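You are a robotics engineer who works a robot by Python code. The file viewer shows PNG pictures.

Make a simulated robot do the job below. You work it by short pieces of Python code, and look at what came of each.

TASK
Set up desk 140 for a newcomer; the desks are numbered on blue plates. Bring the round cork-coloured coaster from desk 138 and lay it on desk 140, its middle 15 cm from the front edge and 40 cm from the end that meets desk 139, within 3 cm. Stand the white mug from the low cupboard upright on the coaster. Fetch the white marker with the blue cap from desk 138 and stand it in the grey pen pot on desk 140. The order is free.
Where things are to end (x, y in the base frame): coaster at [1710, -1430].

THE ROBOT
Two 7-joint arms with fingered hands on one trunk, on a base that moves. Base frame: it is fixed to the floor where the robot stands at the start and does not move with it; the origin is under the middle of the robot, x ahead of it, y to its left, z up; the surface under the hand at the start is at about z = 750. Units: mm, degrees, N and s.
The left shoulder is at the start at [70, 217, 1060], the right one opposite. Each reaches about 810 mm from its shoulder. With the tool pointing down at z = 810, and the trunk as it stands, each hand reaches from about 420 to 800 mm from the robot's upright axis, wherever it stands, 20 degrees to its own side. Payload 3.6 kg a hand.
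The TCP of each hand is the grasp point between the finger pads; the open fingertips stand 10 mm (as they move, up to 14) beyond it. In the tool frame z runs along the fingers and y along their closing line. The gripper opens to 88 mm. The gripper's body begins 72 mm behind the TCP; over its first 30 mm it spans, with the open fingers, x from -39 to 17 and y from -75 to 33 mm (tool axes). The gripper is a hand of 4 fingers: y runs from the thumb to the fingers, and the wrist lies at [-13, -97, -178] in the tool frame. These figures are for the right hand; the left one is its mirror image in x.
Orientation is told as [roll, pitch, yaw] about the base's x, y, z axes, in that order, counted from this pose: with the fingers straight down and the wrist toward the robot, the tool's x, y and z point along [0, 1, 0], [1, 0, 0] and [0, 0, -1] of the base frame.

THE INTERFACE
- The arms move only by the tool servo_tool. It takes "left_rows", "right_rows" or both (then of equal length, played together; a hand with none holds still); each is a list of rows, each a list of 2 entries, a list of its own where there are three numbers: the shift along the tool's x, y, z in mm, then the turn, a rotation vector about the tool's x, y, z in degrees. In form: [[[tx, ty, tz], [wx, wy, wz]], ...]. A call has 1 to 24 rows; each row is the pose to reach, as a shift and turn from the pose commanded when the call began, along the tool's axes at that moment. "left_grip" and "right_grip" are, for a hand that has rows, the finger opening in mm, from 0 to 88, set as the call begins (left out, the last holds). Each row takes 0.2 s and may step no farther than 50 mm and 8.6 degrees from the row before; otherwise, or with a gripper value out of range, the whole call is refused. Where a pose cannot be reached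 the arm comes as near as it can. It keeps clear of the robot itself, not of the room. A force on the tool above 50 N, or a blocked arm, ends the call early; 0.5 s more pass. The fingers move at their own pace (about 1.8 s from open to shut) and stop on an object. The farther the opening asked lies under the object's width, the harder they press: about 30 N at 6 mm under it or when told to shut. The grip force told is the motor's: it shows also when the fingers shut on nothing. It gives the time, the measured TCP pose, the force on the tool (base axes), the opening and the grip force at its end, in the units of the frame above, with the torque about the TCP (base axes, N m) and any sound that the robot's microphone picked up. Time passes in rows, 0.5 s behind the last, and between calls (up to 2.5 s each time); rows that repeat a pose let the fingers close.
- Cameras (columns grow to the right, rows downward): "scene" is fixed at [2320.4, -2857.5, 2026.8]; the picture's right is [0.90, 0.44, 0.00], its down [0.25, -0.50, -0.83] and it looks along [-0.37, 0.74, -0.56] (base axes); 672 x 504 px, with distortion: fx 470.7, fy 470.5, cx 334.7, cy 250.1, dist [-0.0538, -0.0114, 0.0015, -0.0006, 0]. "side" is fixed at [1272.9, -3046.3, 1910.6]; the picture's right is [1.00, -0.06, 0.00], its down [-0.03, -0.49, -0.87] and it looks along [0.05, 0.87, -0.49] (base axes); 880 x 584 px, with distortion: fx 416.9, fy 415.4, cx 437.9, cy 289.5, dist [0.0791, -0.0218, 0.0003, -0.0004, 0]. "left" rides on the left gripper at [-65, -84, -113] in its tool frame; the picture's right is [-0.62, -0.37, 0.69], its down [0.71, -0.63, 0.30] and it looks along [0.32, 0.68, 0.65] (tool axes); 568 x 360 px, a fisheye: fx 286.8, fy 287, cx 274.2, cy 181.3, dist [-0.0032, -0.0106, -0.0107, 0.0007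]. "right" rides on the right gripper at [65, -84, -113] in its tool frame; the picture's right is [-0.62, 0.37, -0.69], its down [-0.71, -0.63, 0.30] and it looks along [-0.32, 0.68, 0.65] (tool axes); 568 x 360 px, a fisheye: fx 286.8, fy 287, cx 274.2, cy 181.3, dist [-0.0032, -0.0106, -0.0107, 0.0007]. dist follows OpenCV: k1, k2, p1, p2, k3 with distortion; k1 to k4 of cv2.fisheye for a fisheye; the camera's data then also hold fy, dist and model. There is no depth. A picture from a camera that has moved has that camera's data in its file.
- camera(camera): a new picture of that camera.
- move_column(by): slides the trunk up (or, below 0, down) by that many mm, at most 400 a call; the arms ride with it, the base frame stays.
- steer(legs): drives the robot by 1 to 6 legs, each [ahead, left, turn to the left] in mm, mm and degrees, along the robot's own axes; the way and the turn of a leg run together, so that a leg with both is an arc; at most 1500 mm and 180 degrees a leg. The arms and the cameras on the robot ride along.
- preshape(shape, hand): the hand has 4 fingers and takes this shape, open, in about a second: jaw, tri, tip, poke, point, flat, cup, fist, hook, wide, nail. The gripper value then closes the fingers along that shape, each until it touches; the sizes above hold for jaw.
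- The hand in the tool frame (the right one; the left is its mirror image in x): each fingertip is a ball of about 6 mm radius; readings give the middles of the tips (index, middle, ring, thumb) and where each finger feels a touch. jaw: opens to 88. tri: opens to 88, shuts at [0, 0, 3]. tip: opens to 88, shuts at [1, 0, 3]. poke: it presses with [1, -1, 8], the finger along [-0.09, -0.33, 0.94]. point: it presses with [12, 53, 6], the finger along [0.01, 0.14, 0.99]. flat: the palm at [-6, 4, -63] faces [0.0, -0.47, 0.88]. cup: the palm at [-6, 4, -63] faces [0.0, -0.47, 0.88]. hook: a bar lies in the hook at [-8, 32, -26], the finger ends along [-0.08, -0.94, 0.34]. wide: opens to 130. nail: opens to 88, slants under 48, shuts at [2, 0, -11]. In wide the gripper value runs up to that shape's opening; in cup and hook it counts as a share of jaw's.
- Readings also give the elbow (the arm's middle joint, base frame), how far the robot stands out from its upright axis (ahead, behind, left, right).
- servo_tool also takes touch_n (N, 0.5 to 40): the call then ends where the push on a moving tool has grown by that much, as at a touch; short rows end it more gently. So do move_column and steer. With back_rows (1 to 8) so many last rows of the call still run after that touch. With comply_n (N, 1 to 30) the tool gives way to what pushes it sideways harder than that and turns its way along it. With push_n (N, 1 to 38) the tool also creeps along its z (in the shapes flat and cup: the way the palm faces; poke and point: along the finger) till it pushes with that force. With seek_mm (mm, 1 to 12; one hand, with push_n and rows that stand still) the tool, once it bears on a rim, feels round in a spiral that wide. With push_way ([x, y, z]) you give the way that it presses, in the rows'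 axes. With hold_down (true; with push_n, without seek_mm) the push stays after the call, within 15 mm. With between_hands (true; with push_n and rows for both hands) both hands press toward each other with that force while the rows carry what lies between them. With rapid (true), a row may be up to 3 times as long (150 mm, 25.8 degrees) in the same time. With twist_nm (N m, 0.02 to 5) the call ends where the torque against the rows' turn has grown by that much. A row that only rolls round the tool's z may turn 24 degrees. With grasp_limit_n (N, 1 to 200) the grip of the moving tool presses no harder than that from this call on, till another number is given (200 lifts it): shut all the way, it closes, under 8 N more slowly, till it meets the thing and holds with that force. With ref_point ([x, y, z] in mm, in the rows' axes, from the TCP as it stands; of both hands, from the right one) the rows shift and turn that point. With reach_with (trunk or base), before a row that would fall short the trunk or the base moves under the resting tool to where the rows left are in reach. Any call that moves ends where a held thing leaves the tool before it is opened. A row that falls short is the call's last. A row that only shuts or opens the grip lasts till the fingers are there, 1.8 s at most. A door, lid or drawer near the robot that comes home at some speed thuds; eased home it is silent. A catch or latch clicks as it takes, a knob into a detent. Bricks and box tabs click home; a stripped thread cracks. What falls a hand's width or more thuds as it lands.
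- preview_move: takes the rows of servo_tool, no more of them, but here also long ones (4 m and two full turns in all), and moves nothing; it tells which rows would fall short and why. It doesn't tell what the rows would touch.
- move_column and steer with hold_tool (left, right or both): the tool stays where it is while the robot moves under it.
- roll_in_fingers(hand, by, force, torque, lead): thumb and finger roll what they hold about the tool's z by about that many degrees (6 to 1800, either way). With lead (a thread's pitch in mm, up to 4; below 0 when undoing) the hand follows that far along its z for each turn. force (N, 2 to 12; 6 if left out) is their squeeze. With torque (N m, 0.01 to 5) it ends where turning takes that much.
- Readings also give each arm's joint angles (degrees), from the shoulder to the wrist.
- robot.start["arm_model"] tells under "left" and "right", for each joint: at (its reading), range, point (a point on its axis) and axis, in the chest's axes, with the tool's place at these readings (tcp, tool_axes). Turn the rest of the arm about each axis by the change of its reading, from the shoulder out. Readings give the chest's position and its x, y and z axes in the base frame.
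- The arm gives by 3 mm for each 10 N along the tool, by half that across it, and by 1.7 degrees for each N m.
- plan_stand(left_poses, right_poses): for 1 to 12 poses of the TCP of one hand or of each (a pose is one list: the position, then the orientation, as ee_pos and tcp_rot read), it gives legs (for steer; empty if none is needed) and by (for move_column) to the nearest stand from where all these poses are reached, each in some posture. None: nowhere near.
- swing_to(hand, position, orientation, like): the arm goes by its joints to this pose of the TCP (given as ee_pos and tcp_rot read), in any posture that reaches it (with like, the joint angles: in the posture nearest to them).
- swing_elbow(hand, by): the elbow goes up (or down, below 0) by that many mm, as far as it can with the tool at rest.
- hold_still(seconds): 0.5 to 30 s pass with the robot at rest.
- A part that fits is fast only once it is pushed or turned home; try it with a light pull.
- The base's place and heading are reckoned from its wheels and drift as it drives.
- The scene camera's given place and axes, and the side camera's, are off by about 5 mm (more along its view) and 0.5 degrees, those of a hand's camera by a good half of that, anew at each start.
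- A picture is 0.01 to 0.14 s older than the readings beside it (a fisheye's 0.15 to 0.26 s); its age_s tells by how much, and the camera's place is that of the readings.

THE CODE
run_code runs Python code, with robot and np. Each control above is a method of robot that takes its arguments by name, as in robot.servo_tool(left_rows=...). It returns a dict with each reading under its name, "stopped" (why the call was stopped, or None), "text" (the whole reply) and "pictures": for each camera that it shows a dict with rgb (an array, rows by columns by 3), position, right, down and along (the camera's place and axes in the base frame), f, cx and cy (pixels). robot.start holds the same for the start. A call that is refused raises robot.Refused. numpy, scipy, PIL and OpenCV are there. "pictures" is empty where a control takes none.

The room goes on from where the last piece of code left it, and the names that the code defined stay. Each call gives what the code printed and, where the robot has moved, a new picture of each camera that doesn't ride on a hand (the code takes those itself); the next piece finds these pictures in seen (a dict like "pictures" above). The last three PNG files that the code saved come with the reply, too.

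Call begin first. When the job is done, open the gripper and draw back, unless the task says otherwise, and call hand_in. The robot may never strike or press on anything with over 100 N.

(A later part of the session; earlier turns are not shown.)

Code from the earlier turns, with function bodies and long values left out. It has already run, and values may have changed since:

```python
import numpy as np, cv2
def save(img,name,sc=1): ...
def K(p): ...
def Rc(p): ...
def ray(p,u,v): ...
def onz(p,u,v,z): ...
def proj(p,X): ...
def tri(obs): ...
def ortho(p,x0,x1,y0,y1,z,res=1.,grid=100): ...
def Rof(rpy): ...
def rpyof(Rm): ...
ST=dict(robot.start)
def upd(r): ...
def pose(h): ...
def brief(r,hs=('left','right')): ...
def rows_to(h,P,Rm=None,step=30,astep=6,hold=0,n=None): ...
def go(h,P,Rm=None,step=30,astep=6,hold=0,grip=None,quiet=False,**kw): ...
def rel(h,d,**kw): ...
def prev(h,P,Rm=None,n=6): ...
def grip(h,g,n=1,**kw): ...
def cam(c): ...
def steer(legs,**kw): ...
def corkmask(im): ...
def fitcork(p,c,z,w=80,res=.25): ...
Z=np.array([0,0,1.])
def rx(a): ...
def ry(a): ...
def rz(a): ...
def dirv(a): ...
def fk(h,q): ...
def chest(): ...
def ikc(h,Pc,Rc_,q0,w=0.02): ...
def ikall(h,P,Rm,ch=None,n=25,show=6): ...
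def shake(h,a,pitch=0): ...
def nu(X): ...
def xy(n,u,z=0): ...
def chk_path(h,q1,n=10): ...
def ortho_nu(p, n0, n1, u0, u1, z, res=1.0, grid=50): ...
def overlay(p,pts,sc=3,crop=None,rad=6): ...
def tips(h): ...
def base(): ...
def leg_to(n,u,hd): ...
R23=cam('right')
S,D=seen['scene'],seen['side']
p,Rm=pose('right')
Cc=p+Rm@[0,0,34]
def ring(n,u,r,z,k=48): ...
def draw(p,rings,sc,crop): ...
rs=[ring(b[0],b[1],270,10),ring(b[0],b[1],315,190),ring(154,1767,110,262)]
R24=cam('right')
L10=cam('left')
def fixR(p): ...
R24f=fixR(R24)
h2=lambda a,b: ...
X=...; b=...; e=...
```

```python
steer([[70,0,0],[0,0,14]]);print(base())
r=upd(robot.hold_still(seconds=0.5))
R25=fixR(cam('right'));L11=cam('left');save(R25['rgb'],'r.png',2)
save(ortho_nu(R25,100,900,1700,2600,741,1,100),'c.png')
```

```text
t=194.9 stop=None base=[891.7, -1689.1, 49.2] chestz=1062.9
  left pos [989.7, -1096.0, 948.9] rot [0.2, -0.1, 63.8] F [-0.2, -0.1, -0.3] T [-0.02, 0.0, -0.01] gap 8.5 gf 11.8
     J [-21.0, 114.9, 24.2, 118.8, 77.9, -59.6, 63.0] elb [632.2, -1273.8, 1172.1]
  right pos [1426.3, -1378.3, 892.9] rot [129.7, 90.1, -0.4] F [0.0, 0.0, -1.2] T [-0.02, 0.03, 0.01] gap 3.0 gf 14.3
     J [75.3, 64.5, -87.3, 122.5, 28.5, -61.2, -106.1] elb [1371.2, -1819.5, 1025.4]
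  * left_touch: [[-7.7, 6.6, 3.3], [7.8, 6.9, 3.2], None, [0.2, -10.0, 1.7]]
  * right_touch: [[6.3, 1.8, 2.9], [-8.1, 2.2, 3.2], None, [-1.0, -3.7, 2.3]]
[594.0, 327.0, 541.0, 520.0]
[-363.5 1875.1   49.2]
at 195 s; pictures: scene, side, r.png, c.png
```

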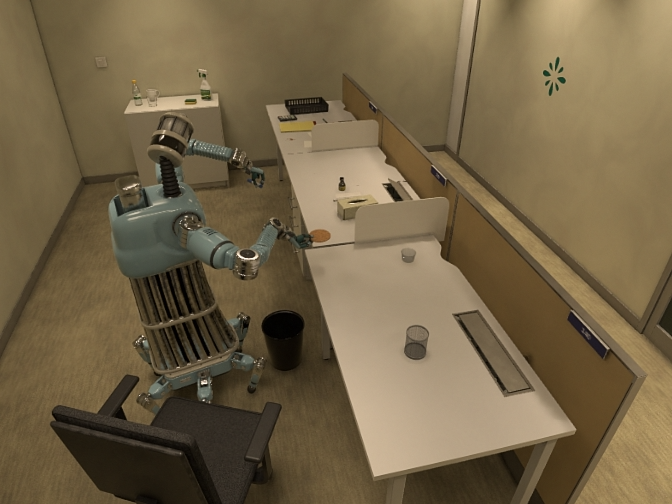

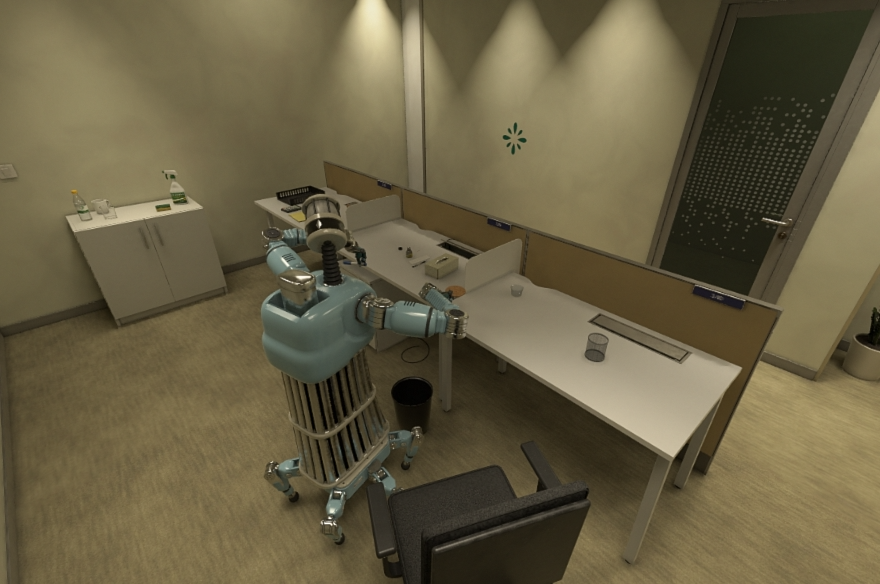

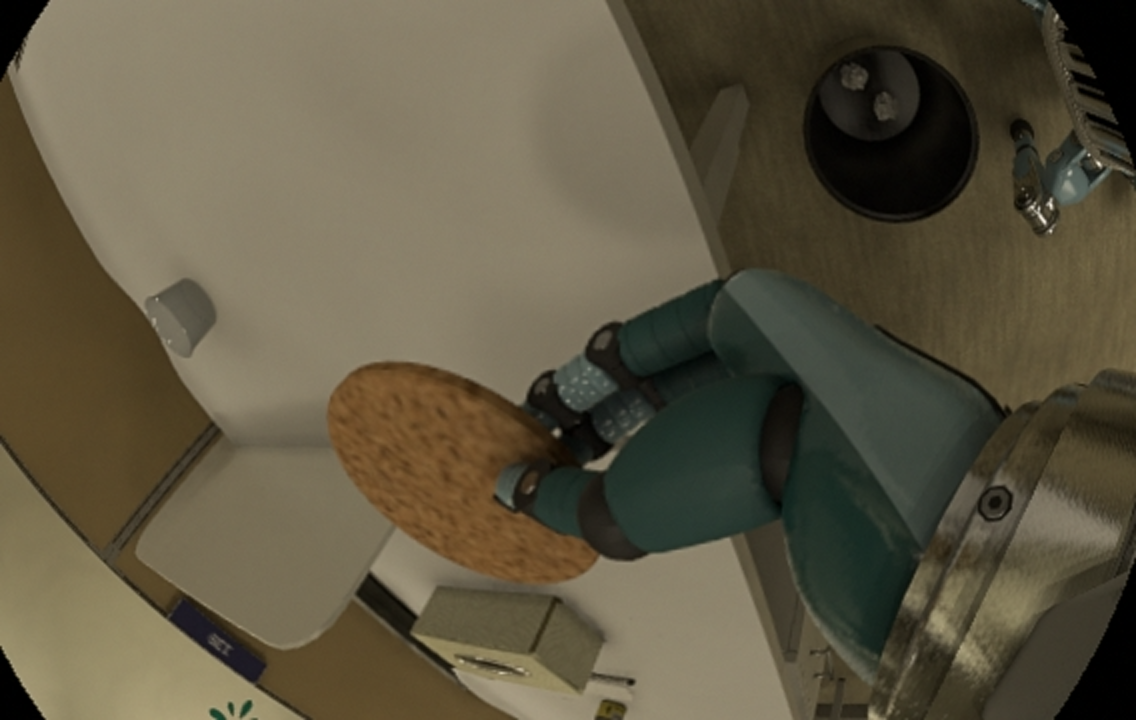

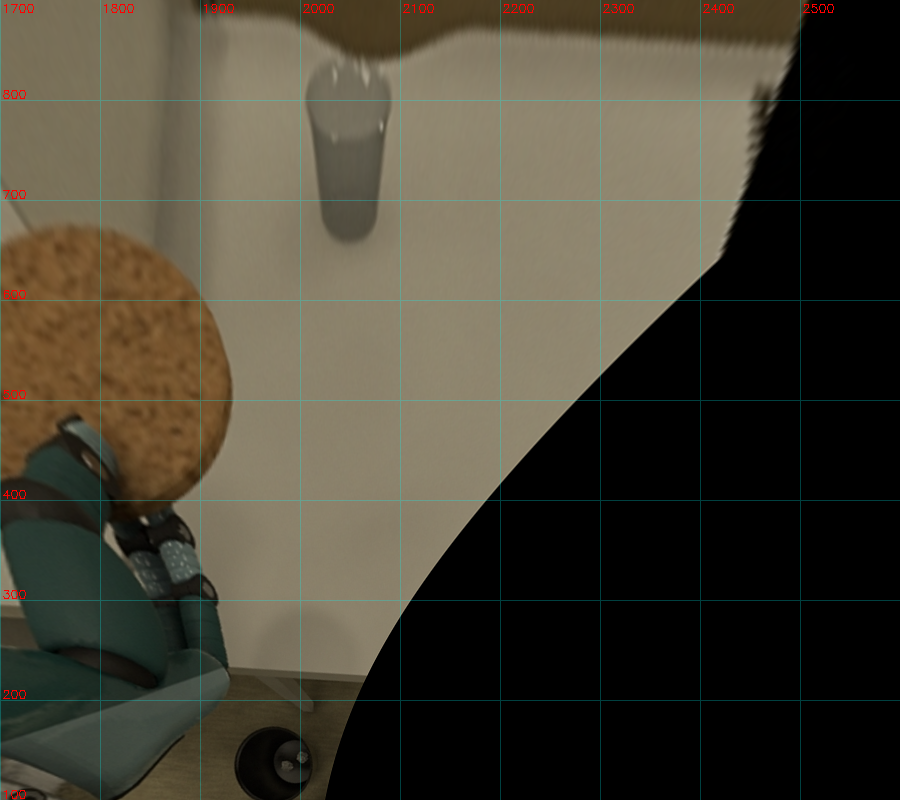

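```python
DK=dict(c=xy(242,1827),a=38.8-3.6,z=741)
def dk(n,u,z=0): return DK['c']+n*dirv(DK['a'])+u*dirv(DK['a']-90)+z*Z
def todk(X): X=np.array(X,float);d=X-DK['c'];return np.array([d@dirv(DK['a']),d@dirv(DK['a']-90),X[2]])
def ortho_dk(p,n0,n1,u0,u1,z,res=1.,grid=50):
    q=dict(p);M=np.stack([dirv(DK['a']-90),dirv(DK['a']),Z],0)
    for k in('right','down','along'): q[k]=M@np.array(p[k])
    q['position']=M@(p['position']-DK['c'])
    return ortho(q,u0,u1,n0,n1,z,res,grid)
def palmup(a): return np.stack([dirv(a-90),-Z,dirv(a)],1)
prev('right',dk(-30,400,860),palmup(DK['a']))
go('right',dk(-40,400,860),palmup(DK['a']),step=15,astep=3,hold=1)
r=upd(robot.hold_still(seconds=0.5))
R26=fixR(cam('right'));save(R26['rgb'],'r.png',2)
save(ortho_dk(R26,-100,400,-100,800,741,.9,50),'c.png')
```

```text
every row is in reach
right fingertips at the last pose, as now bent (base frame): [[1546.0, -1621.0, 854.0], [1536.0, -1608.0, 855.0], [1482.0, -1631.0, 864.0], [1540.0, -1615.0, 868.0]]
t=199.5 stop=None base=[891.7, -1689.1, 49.2] chestz=1057.4
  right pos [1532.1, -1622.1, 858.6] rot [-96.4, 89.8, 118.8] F [-0.4, 0.7, -0.4] T [0.0, 0.01, 0.02] gap 3.0 gf 14.4
     J [65.4, 108.6, -89.7, 131.4, 22.7, -36.5, -102.5] elb [1271.7, -1994.7, 1082.7]
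  * left_touch: [[-7.8, 5.9, 3.4], [8.3, 7.8, 3.2], None, [-0.2, -9.7, 1.5]]
  * right_touch: [[7.4, 1.9, 3.0], [-7.5, 2.0, 3.4], None, [-0.7, -4.2, 2.2]]
  * right joints allow a turn about the tool's z of: [280.0, -130.0]
at 200 s; pictures: scene, side, r.png, c.png
```

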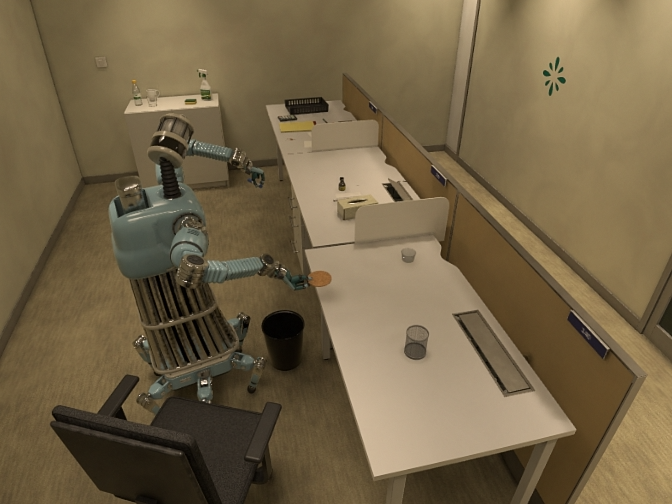

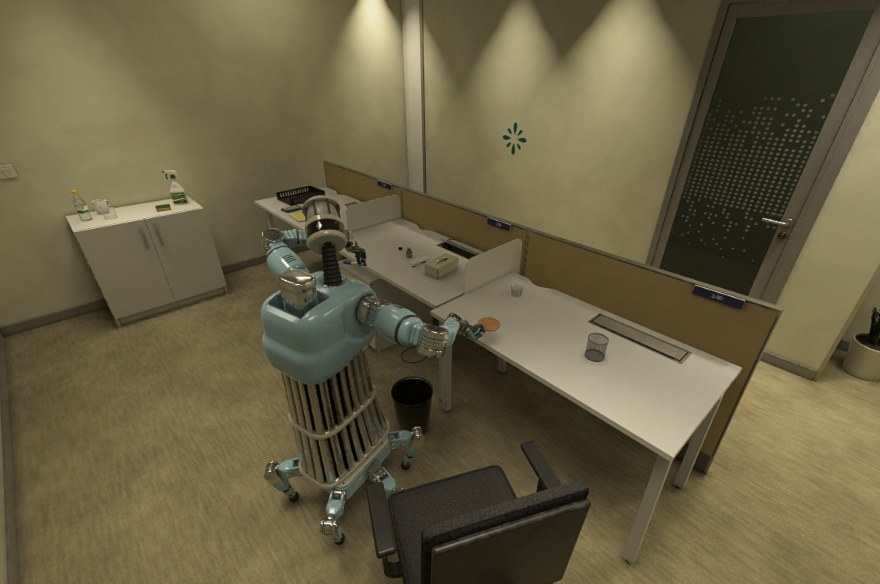

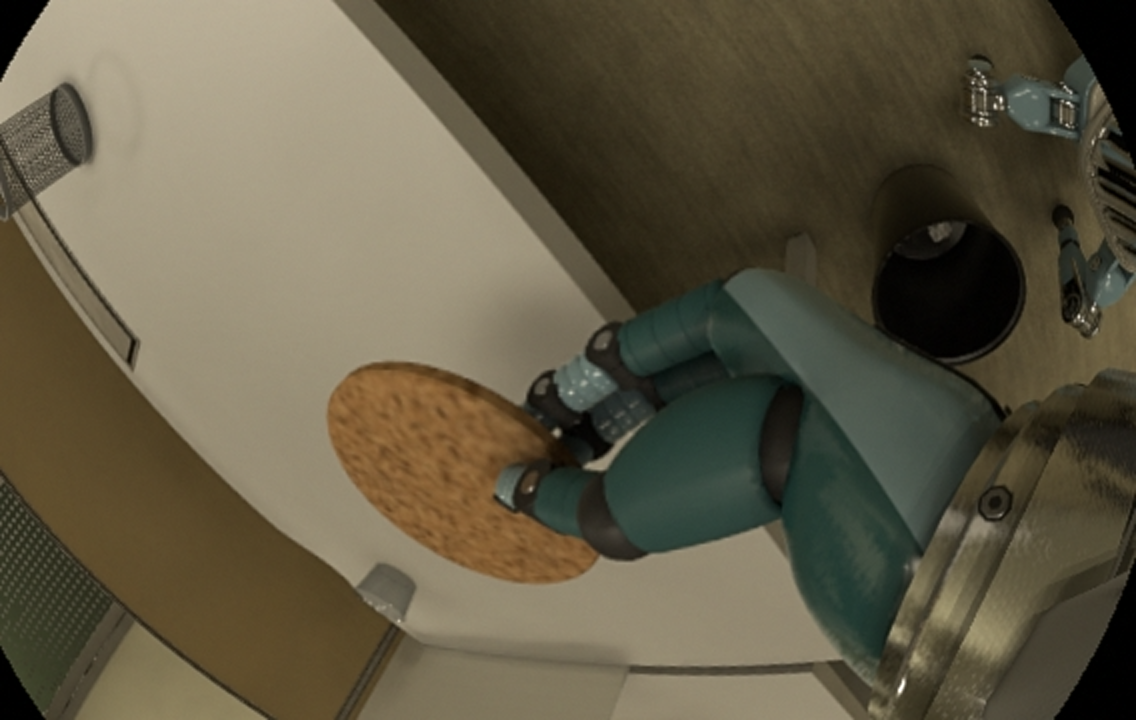

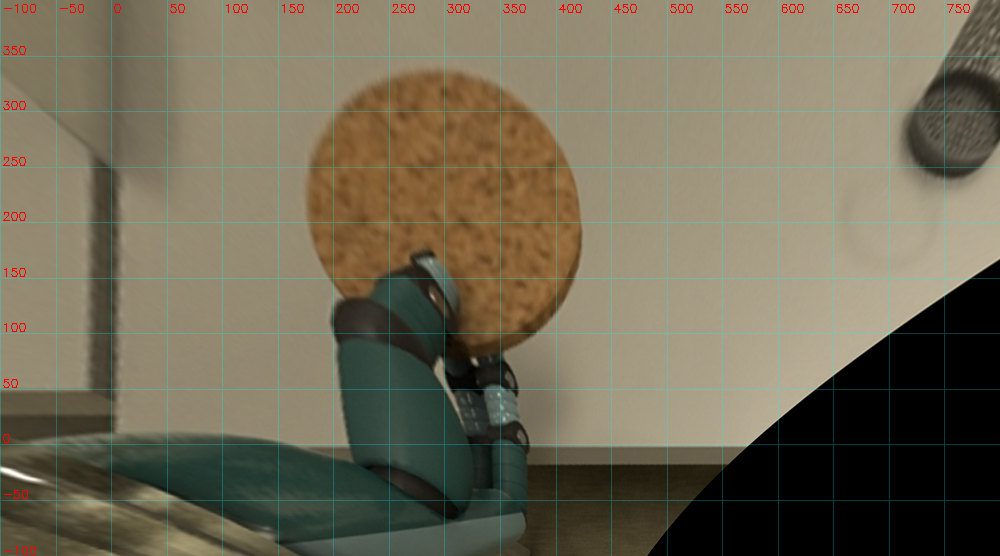

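```python
go('right',dk(-35,402,765),palmup(DK['a']),step=10,hold=1)
r=upd(robot.hold_still(seconds=0.5))
R27=fixR(cam('right'));save(R27['rgb'],'r.png',2)
def edge_n(p,z,u0,u1,n0=-40,n1=40):
    im=ortho_dk(p,n0,n1,u0,u1,z,.25,0).astype(float).mean(2).mean(1)
    g=-np.diff(cv2.GaussianBlur(im[:,None],(1,0),2,sigmaY=2)[:,0]) if False else -np.gradient(np.convolve(im,np.ones(5)/5,'same'))
    g[:5]=0;g[-5:]=0
    i=np.argmax(g);return n1-i*.25
for z in (735,738,741,744): print(z,edge_n(R24f,z,370,400,-15,30),edge_n(R26,z,430,480,-10,30),edge_n(R27,z,470,500,-15,30))
save(ortho_dk(R27,-100,200,250,600,741,.4,50),'c.png')
```

```text
t=202.5 stop=None base=[891.7, -1689.1, 49.2] chestz=1057.4
  right pos [1535.5, -1621.9, 767.5] rot [-128.1, 89.8, 87.2] F [0.7, 0.0, 0.2] T [0.0, 0.01, 0.0] gap 2.6 gf 13.5
     J [62.4, 97.6, -101.8, 121.0, -3.2, -34.7, -80.0] elb [1304.3, -1961.1, 1055.9]
  * left_touch: [[-8.7, 5.9, 3.0], [7.6, 6.5, 3.1], None, [-0.3, -9.5, 2.1]]
  * right_touch: [[7.4, 1.1, 2.9], [-9.2, 1.7, 3.5], None, [-1.0, -4.8, 2.1]]
  * right joints allow a turn about the tool's z of: [30.0, -150.0]
735 2.75 2.5 4.25
738 0.25 0.5 0.25
741 -2.25 -1.75 -3.75
744 -5.0 -4.0 -7.5
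at 203 s; pictures: scene, side, r.png, c.png
```

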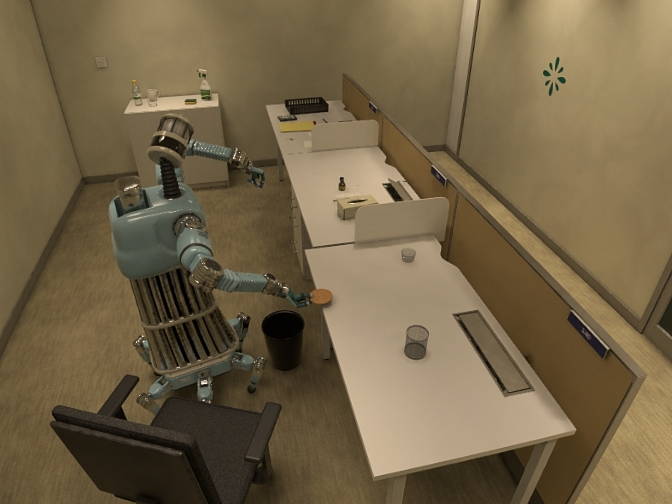

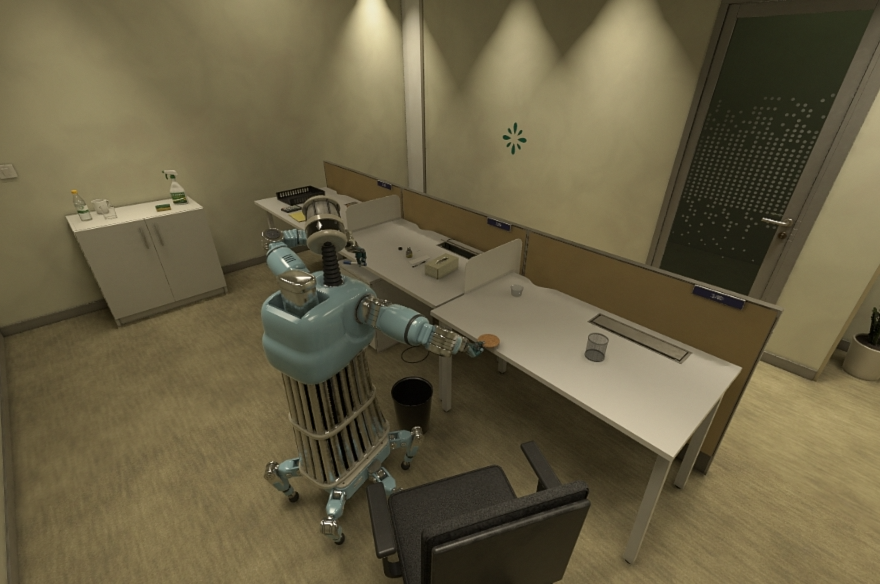

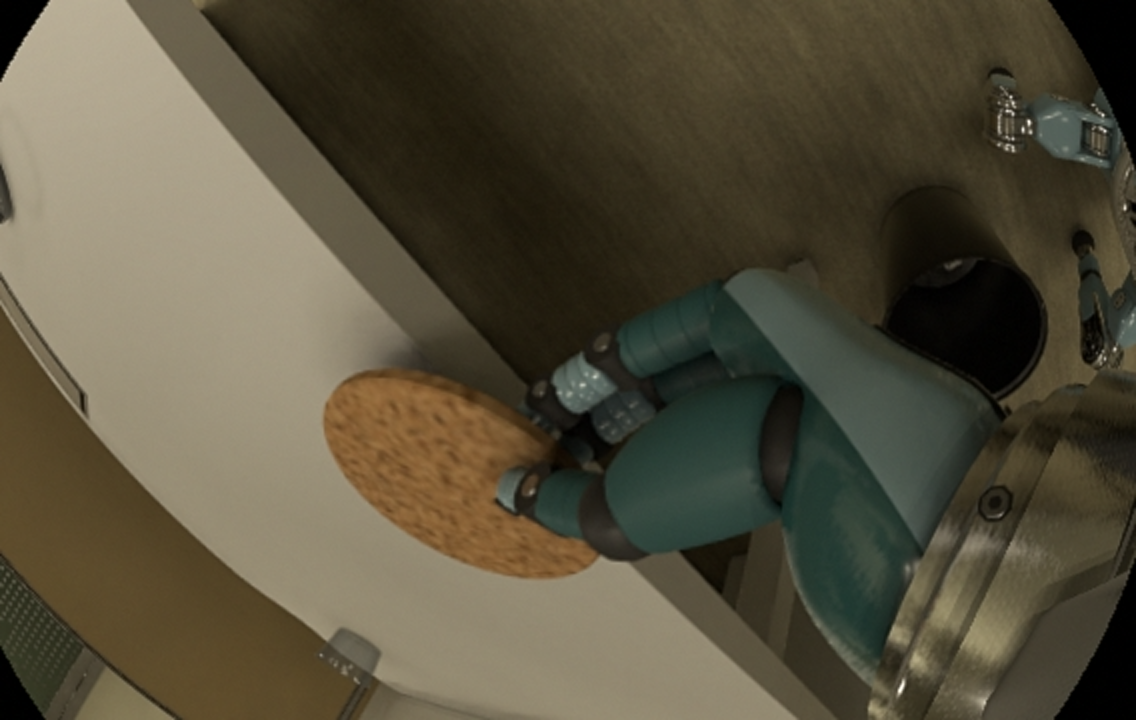

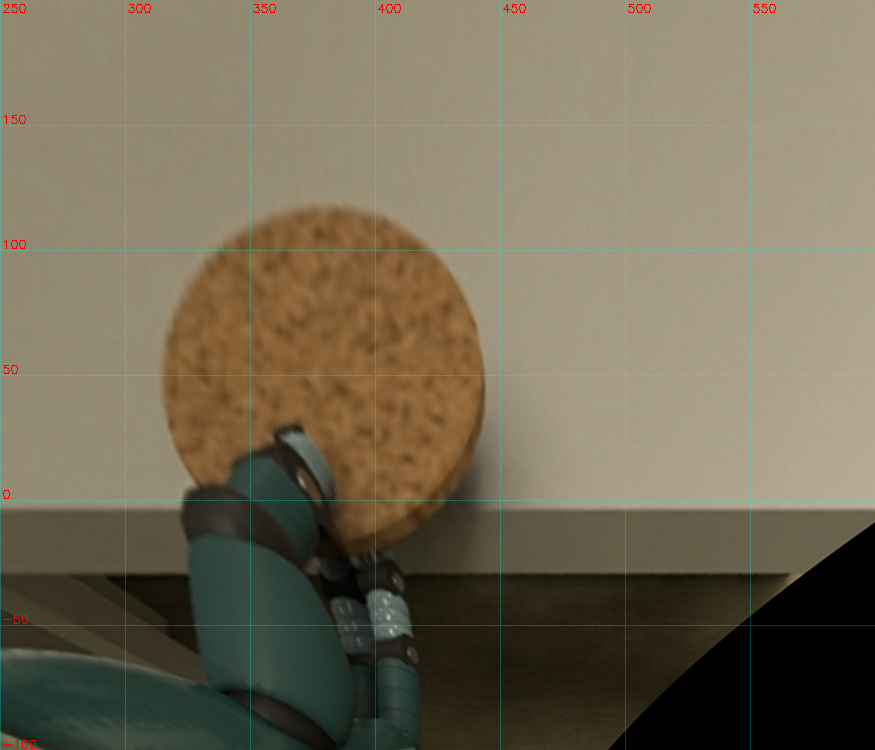

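```python
DK['z']=738
go('right',dk(-17,400,758),palmup(DK['a']),step=3,hold=1,touch_n=2);print(todk(ST['right_ee_pos']))
go('right',dk(-17,400,741),palmup(DK['a']),step=1.2,hold=2,touch_n=1.5);print(todk(ST['right_ee_pos']))
r=upd(robot.hold_still(seconds=0.5));brief(r,('right',))
R28=fixR(cam('right'));save(R28['rgb'],'r.png',2)
save(np.hstack([ortho_dk(R28,-80,120,300,500,738,.4,50),ortho_dk(R28,-80,120,300,500,744,.4,50)]),'c.png')
```

```text
t=205.2 stop=None base=[891.7, -1689.1, 49.2] chestz=1057.4
  right pos [1550.8, -1608.5, 757.9] rot [-101.6, 89.9, 113.8] F [-0.3, 0.4, -0.5] T [0.01, -0.01, -0.03] gap 2.5 gf 13.4
     J [62.2, 93.3, -101.1, 116.1, -1.9, -34.1, -80.2] elb [1313.7, -1947.2, 1046.2]
  * left_touch: [[-8.1, 6.4, 3.3], [7.7, 6.6, 3.5], None, [0.2, -10.0, 2.8]]
  * right_touch: [[6.8, 1.3, 2.5], [-9.4, 1.9, 3.0], None, [-0.9, -4.4, 1.7]]
  * right joints allow a turn about the tool's z of: [20.0, -150.0]
[-16.2 400.1 757.9]
t=208.8 stop=stopped in row 16 (right hand): the force on the tool changed by as much as was asked; the commanded pose now lies on the row's line, as far along as the tool got base=[891.7, -1689.1, 49.2] chestz=1057.4
  right pos [1550.5, -1608.6, 741.3] rot [-162.6, 89.9, 52.2] F [-0.1, -0.2, 1.2] T [0.01, -0.01, 0.01] gap 2.3 gf 13.8
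     J [60.9, 91.2, -102.1, 114.4, -5.7, -34.9, -76.0] elb [1323.8, -1942.8, 1043.9]
  * left_touch: [[-8.5, 5.8, 2.8], [7.1, 6.8, 2.8], None, [-0.5, -10.1, 1.7]]
  * right_touch: [[6.4, 1.5, 3.2], [-8.7, 2.3, 3.2], None, [0.3, -4.0, 1.5]]
  * right joints allow a turn about the tool's z of: [20.0, -150.0]
  * stopped in row 16 (right hand): the force on the tool changed by as much as was asked; the commanded pose now lies on the row's line, as far along as the tool got
[-16.5 400.  741.3]
t=209.3 stop=None base=[891.7, -1689.1, 49.2] chestz=1057.4
  right pos [1550.6, -1608.6, 741.4] rot [-155.6, 90.0, 59.2] F [-0.5, -0.3, 1.2] T [-0.01, -0.03, 0.0] gap 2.3 gf 13.9
     J [61.0, 91.2, -102.1, 114.4, -5.7, -34.9, -76.0] elb [1323.8, -1942.8, 1043.9]
  * left_mean force: [-0.23, 0.13, 0.05]
  * left_touch: [[-8.3, 6.6, 3.2], [6.8, 7.8, 3.2], None, [0.7, -10.5, 1.9]]
  * right_mean force: [0.28, 0.16, 1.18]
  * right_touch: [[7.2, 2.0, 3.4], [-8.8, 2.0, 3.3], None, [-0.6, -4.7, 1.7]]
at 209 s; pictures: scene, side, r.png, c.png
```

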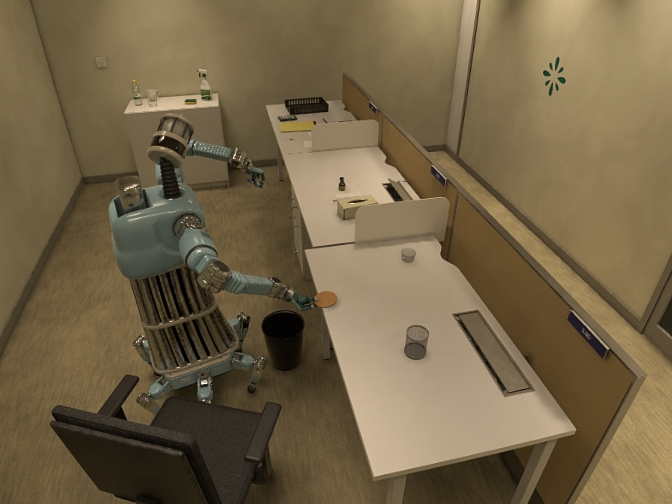

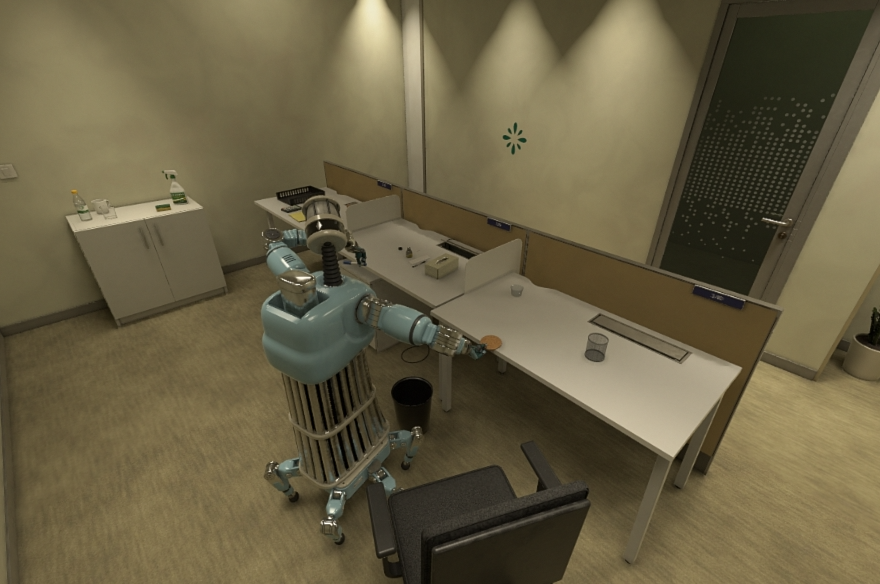

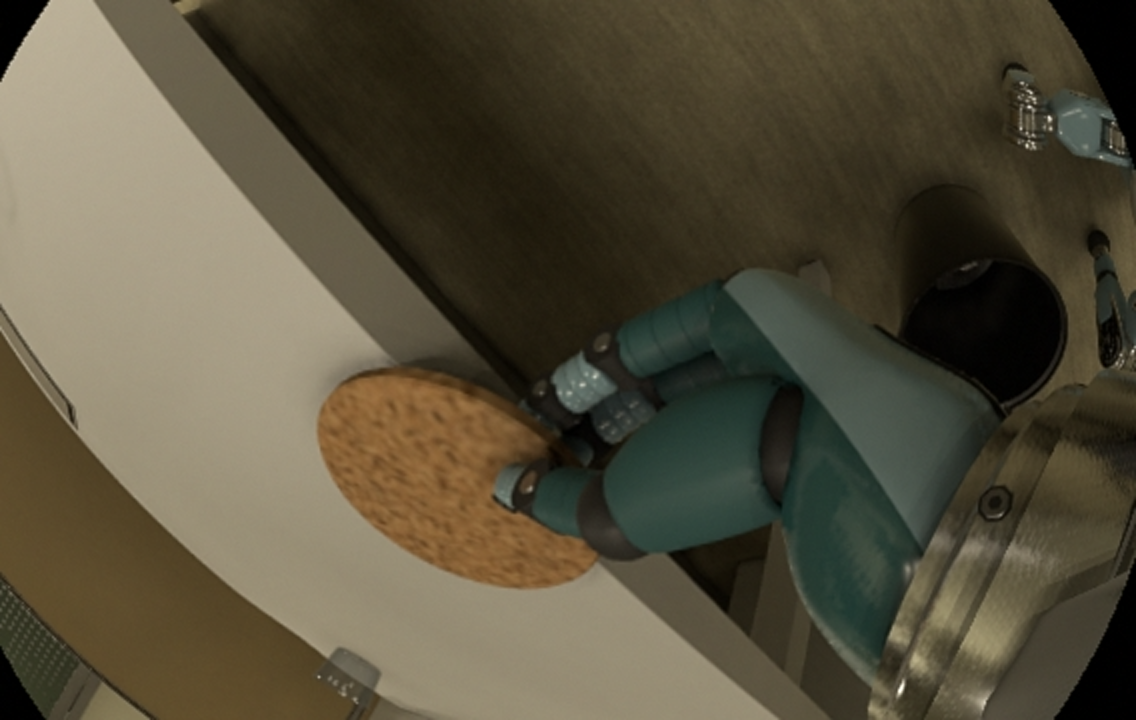

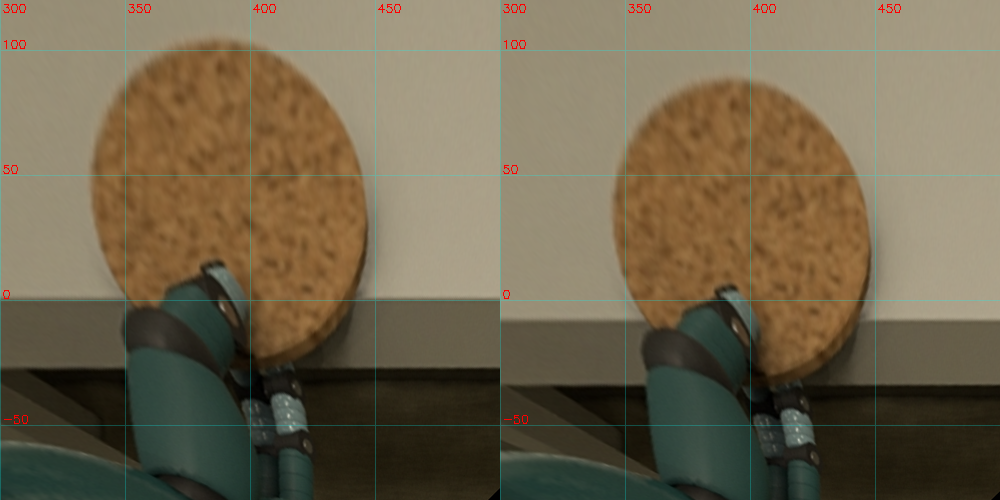

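```python
r=upd(robot.servo_tool(right_rows=[[[0,0,0],[0,0,0]]]*5,right_grip=30));brief(r,('right',))
R29=fixR(cam('right'))
go('right',dk(-75,400,742),palmup(DK['a']),step=8,hold=1)
go('right',dk(-75,400,830),palmup(DK['a']),step=15,hold=1)
r=upd(robot.hold_still(seconds=0.5))
R30=fixR(cam('right'));save(R30['rgb'],'r.png',2)
c=fitcork(R30,dk(20,400)[:2],744);print(c,todk([*c[:2],0]))
save(np.hstack([ortho_dk(R29,-80,120,300,500,744,.4,50),ortho_dk(R30,-80,120,300,500,744,.4,50)]),'c.png')
```

```text
t=211.8 stop=None base=[891.7, -1689.1, 49.2] chestz=1057.4
  right pos [1550.7, -1608.5, 741.1] rot [-119.3, 90.0, 95.5] F [1.1, 0.0, 0.6] T [0.0, -0.01, 0.02] gap 30.3 gf 0.1
     J [61.0, 91.2, -102.1, 114.4, -5.6, -34.9, -76.1] elb [1323.8, -1942.8, 1043.9]
  * left_mean force: [0.06, -0.02, -0.12]
  * left_touch: [[-8.0, 6.0, 3.1], [6.4, 7.3, 3.6], None, [0.0, -10.3, 2.8]]
  * right_mean force: [-0.12, 0.03, 0.24]
  * right joints allow a turn about the tool's z of: [20.0, -150.0]
t=213.7 stop=None base=[891.7, -1689.1, 49.2] chestz=1057.4
  right pos [1502.6, -1643.5, 743.1] rot [-61.3, 89.9, 154.0] F [-0.1, -0.6, -0.8] T [0.04, -0.01, 0.01] gap 30.3 gf 0.1
     J [57.4, 99.0, -104.8, 124.5, -15.9, -37.8, -69.2] elb [1300.8, -1967.6, 1059.0]
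  * left_touch: [[-8.2, 5.6, 3.1], [7.2, 7.2, 2.1], None, [0.2, -10.8, 3.0]]
  * right joints allow a turn about the tool's z of: [20.0, -140.0]
t=215.5 stop=None base=[891.7, -1689.1, 49.2] chestz=1061.0
  right pos [1502.3, -1641.1, 829.8] rot [-38.2, 89.8, 177.0] F [-0.1, -0.1, -0.1] T [0.0, 0.02, 0.02] gap 30.3 gf 0.0
     J [60.8, 110.8, -94.8, 135.0, 6.5, -35.7, -89.2] elb [1263.9, -1996.7, 1093.7]
  * left_touch: [[-8.8, 6.6, 2.8], [6.9, 7.5, 3.4], None, [-0.1, -9.9, 3.0]]
  * right joints allow a turn about the tool's z of: [290.0, -130.0]
[ 1580.  -1586.4    49.5] [ 20.4 398.9   0. ]
at 216 s; pictures: scene, side, r.png, c.png
```

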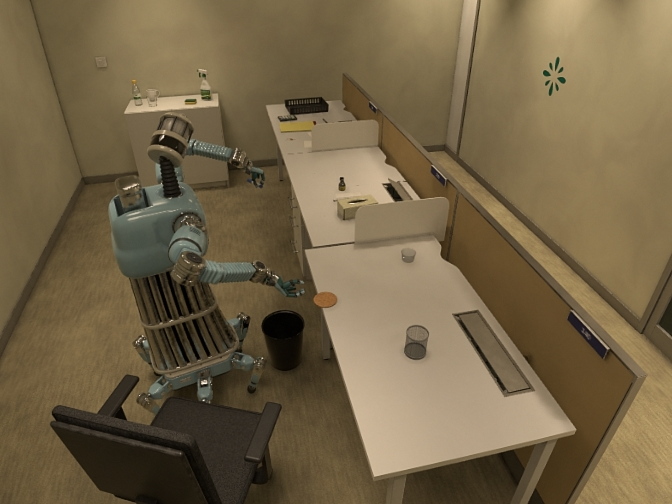

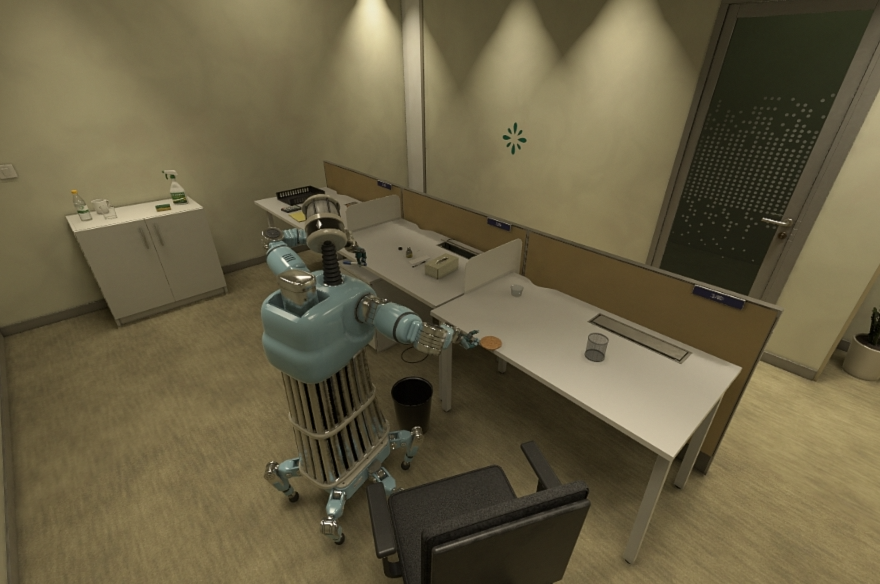

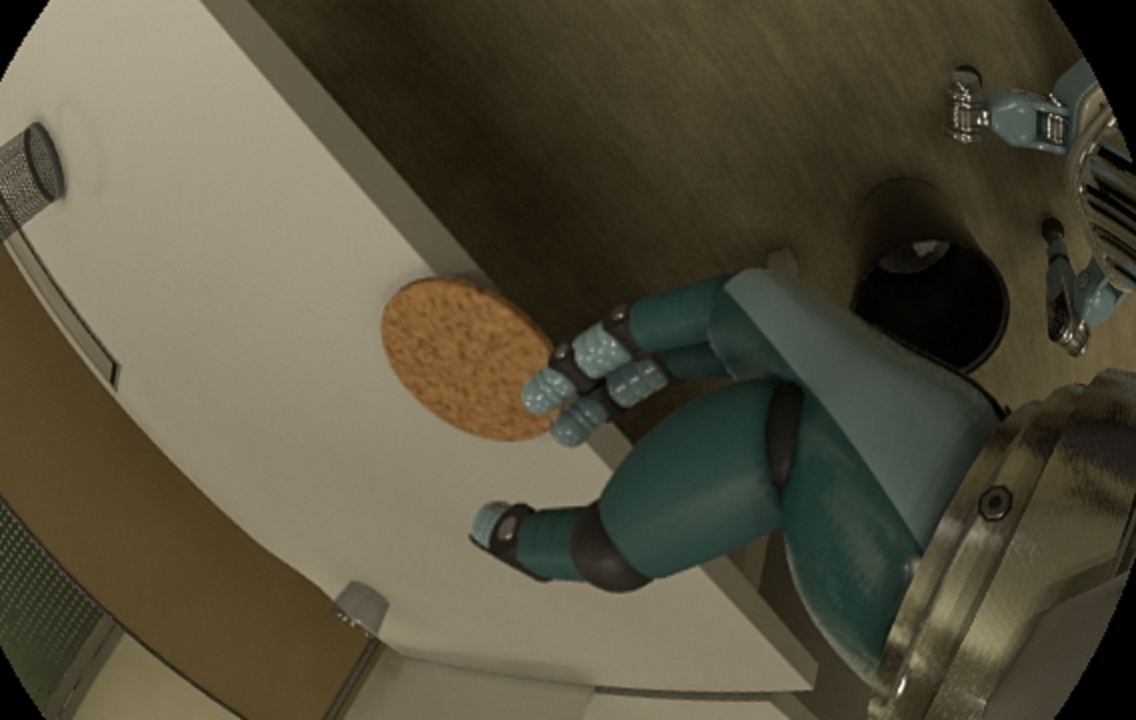

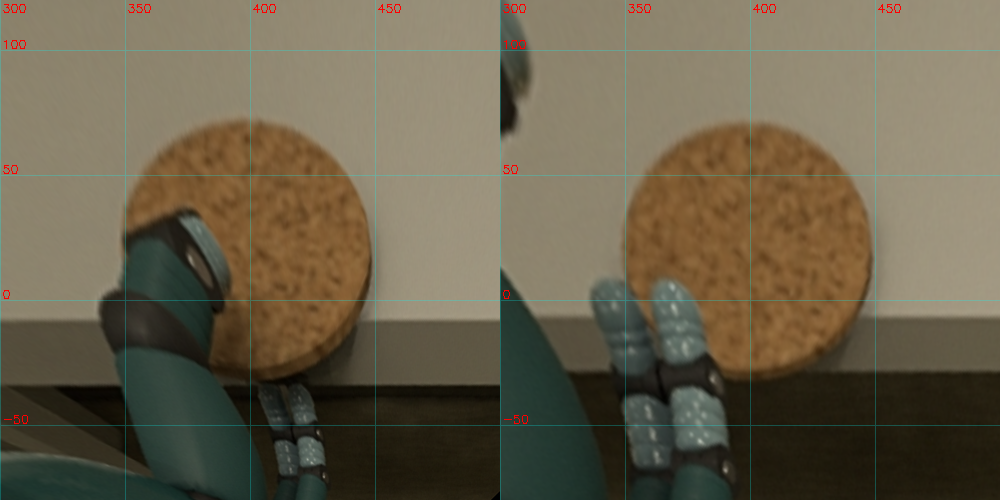

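```python
r=upd(robot.preshape(shape='tip',hand='right'))
Rs=shake('right',DK['a'],45)
prev('right',dk(20,400,850),Rs,n=12)
o=ikall('right',dk(20,400,850),Rs,n=8,show=3)
o=ikall('right',dk(100,400,747),Rs,n=8,show=3)
o=ikall('right',dk(-40,400,743),Rs,n=8,show=3)
```

```text
every row is in reach
right fingertips at the last pose, as now bent (base frame): [[1609.0, -1625.0, 848.0], [1552.0, -1605.0, 872.0], [1537.0, -1610.0, 869.0], [1553.0, -1547.0, 849.0]]
  margin 23 [  6.  34.   4. 114. -13. -92. 117.] elbow(chest) [ 124. -375. -223.]
  margin 13 [ 18. -10.  26. 114. -43. -73.  82.] elbow(chest) [ 180. -183. -254.]
  margin 5 [  38.   78.  -50.  114. -159.   89.  -24.] elbow(chest) [ 134. -484.  -52.]
  margin 35 [ 19.  12.  11.  83. -35. -66. 111.] elbow(chest) [ 184. -279. -247.]
  margin 19 [ 24.  -4.  27.  83. -47. -57.  99.] elbow(chest) [ 207. -213. -243.]
  margin 4 [ 37. -19.  50.  83. -61. -43.  86.] elbow(chest) [ 246. -147. -205.]
  margin 24 [ -8.   1.  18. 117. -35. -68. 105.] elbow(chest) [  58. -230. -278.]
  margin 3 [  1. -20.  30. 116. -43. -55.  87.] elbow(chest) [ 101. -135. -265.]
  margin 0 [-14.  39.   0. 116. 164.  83. -44.] elbow(chest) [  45. -393. -215.]
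at 217 s; pictures: scene, side
```

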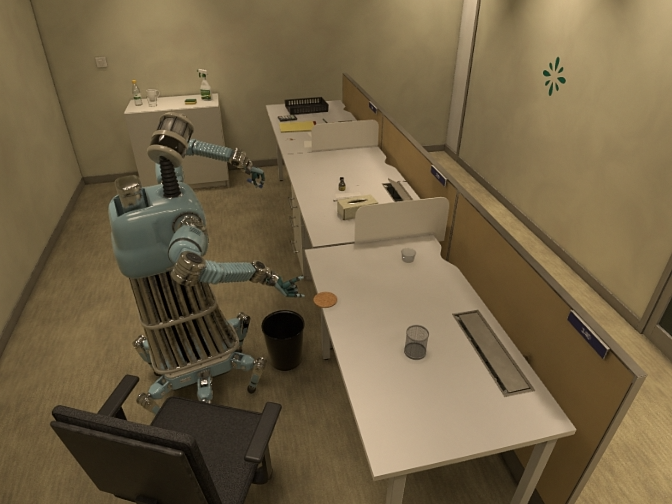

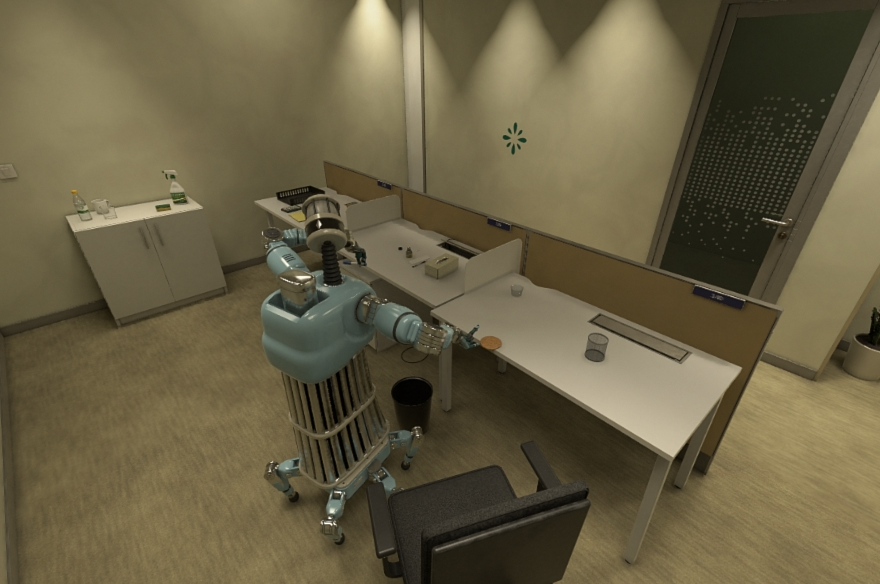

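```python
r=upd(robot.preshape(shape='tri',hand='right'))
Ft=np.array([0,49.3,2.7])
Rq=palmup(DK['a'])@rx(-35)
for n_ in (-45,95): prev('right',dk(n_,400,745)-Rq@Ft,Rq,n=8)
go('right',dk(25,310,790)-Rq@Ft,Rq,step=15,astep=4,hold=2)
print(ST['right_fingertips'])
go('right',dk(25,310,755)-Rq@Ft,Rq,step=8,hold=1)
go('right',dk(25,310,738)-Rq@Ft,Rq,step=1,touch_n=2)
r=upd(robot.hold_still(seconds=0.5));brief(r,('right',))
p,Rm=pose('right');print('finger',todk(p+Rm@Ft))
R31=fixR(cam('right'));save(R31['rgb'],'r.png',2)
```

```text
every row is in reach
right fingertips at the last pose, as now bent (base frame): [[1531.0, -1631.0, 746.0], [1525.0, -1617.0, 749.0], [1508.0, -1613.0, 819.0], [1573.0, -1593.0, 828.0]]
every row is in reach
right fingertips at the last pose, as now bent (base frame): [[1646.0, -1551.0, 746.0], [1640.0, -1537.0, 749.0], [1623.0, -1533.0, 819.0], [1687.0, -1513.0, 828.0]]
t=220.9 stop=None base=[891.7, -1689.0, 49.2] chestz=1061.0
  right pos [1553.2, -1495.3, 831.3] rot [0.5, 55.1, -144.8] F [0.7, -0.1, 0.6] T [0.03, -0.01, 0.0] gap 86.5 gf 0.0
     J [66.6, 68.5, -69.7, 96.8, 69.0, -76.0, -137.1] elb [1367.6, -1845.0, 1017.1]
  * left_mean force: [0.01, 0.07, -0.17]
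  * left_touch: [[-8.5, 5.8, 3.3], [6.3, 7.1, 3.6], None, [-0.1, -9.8, 1.5]]
  * right_mean force: [0.34, 0.04, 0.03]
  * right joints allow a turn about the tool's z of: [90.0, -100.0]
[[7.1, 48.4, 1.4], [-6.8, 49.7, 3.9], [-20.5, -6.1, -47.1], [0.0, -49.9, 1.4]]
t=222.3 stop=None base=[891.7, -1689.1, 49.2] chestz=1059.3
  right pos [1554.9, -1496.2, 799.5] rot [-0.1, 55.1, -144.9] F [-0.3, 0.7, -0.6] T [-0.03, -0.02, 0.0] gap 86.5 gf 0.0
     J [66.7, 68.3, -74.7, 95.3, 68.7, -70.8, -136.9] elb [1365.6, -1840.0, 1015.0]
  * left_touch: [[-7.5, 5.3, 3.4], [7.1, 7.2, 2.3], None, [0.3, -10.8, 3.6]]
  * right joints allow a turn about the tool's z of: [100.0, -110.0]
t=224.9 stop=stopped in row 11 (right hand): the force on the tool changed by as much as was asked; the commanded pose now lies on the row's line, as far along as the tool got base=[891.7, -1689.1, 49.2] chestz=1059.3
  right pos [1554.8, -1497.0, 789.7] rot [-0.1, 55.0, -144.8] F [-0.3, -0.1, 0.4] T [0.01, -0.02, -0.02] gap 86.0 gf 0.2
     J [65.8, 67.8, -74.8, 94.7, 68.3, -69.9, -136.9] elb [1368.2, -1840.8, 1012.3]
  * left_touch: [[-7.7, 6.4, 3.6], [7.0, 6.8, 2.8], None, [-0.7, -9.6, 3.5]]
  * right joints allow a turn about the tool's z of: [100.0, -110.0]
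  * stopped in row 11 (right hand): the force on the tool changed by as much as was asked; the commanded pose now lies on the row's line, as far along as the tool got
t=225.5 stop=None base=[891.7, -1689.1, 49.2] chestz=1059.3
  right pos [1554.8, -1497.1, 789.8] rot [-0.1, 55.0, -144.8] F [-0.5, 0.0, 0.9] T [-0.04, 0.01, 0.0] gap 86.2 gf 0.1
     J [65.8, 67.9, -74.8, 94.8, 68.2, -69.9, -136.8] elb [1368.2, -1840.8, 1012.3]
  * left_mean force: [0.18, 0.04, 0.12]
  * left_touch: [[-8.6, 5.8, 2.8], [6.5, 6.7, 2.6], None, [-0.3, -10.0, 2.3]]
  * right_mean force: [-0.15, -0.26, 0.98]
  * right_touch: [None, [-8.0, 54.1, 6.7], None, None]
finger [ 25.2 311.4 747.9]
at 225 s; pictures: scene, side, r.png
```

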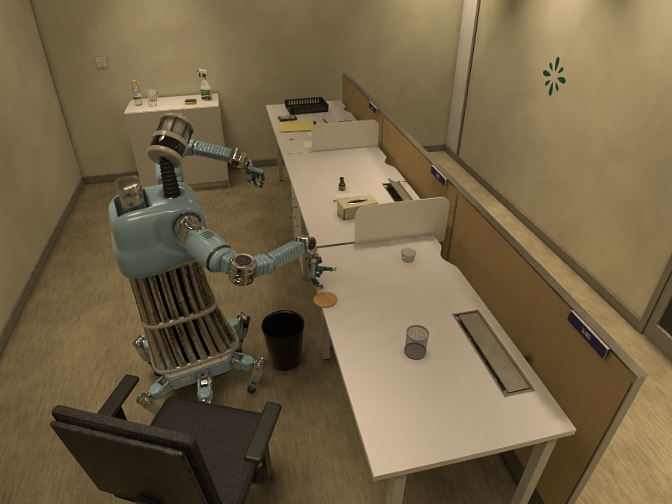

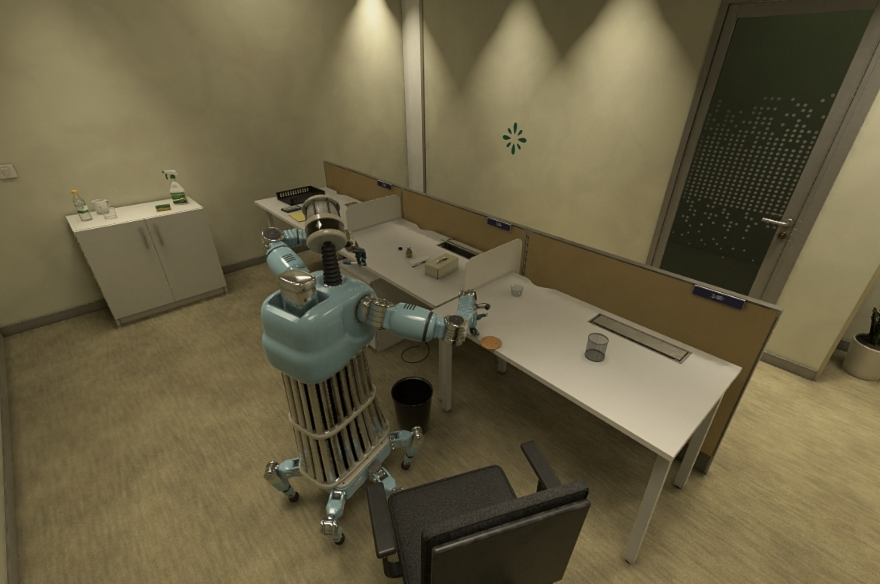

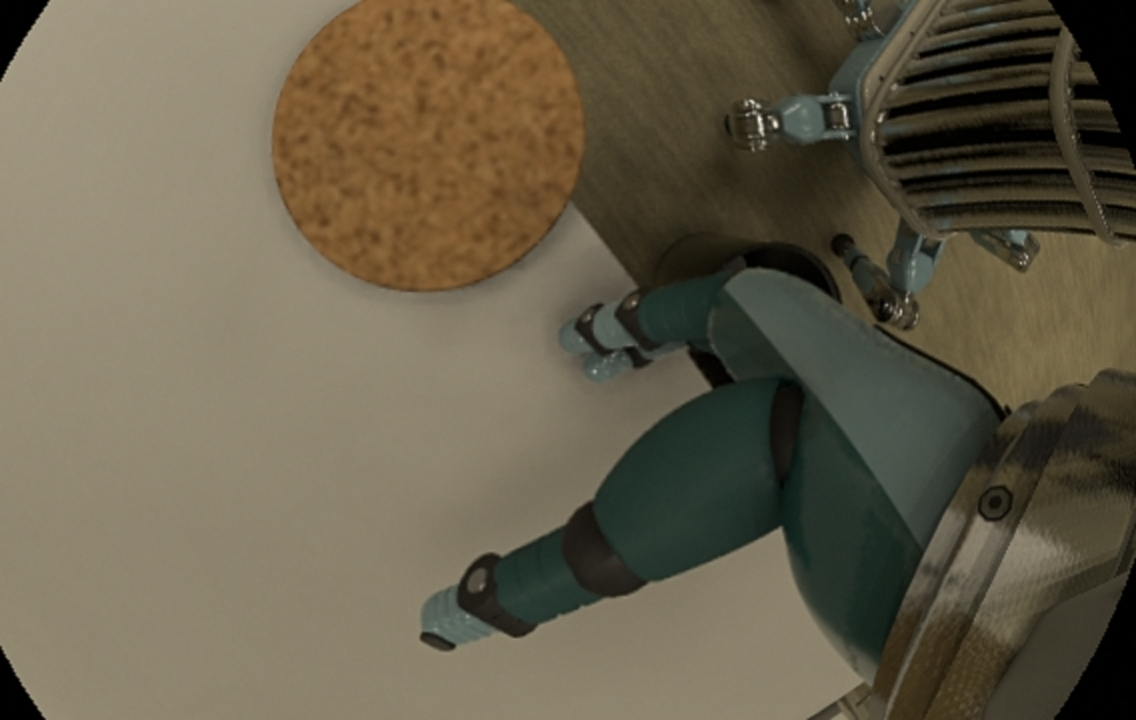

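```python
c=fitcork(R31,dk(20,400)[:2],746);print(c,todk([*c[:2],0]))
def fgo(n_,u_,z_,**k):
    r=go('right',dk(n_,u_,z_)-Rq@Ft,Rq,quiet=True,**k);p,Rm=pose('right');print('finger',todk(p+Rm@Ft),r['stopped'],r['right_force'],r.get('right_touch'));return r
fgo(25,311,775,step=10)
fgo(-55,330,775,step=12)
fgo(-55,399,775,step=12)
fgo(-55,399,746,step=8,hold=1)
fgo(-12,399,746,step=3,hold=1,touch_n=2.5)
r=upd(robot.hold_still(seconds=0.5))
R32=fixR(cam('right'));save(R32['rgb'],'r.png',2)
c=fitcork(R32,dk(40,400)[:2],746);print(c,todk([*c[:2],0]))
```

```text
[ 1578.6 -1584.8    49.2] [ 20.1 396.8   0. ]
finger [ 24.6 311.2 775.4] None [0.6, -0.3, 1.2] None
finger [-55.3 328.6 773.4] None [0.1, -0.1, 0.2] None
finger [-54.5 399.3 775.7] None [-1.0, -0.1, 0.0] None
finger [-54.6 399.8 747.1] None [0.1, -0.3, 0.5] None
finger [-12.2 398.6 745.7] None [0.0, 0.1, -0.2] None
[ 1598.2 -1574.7    49. ] [ 42.  399.9   0. ]
at 235 s; pictures: scene, side, r.png
```

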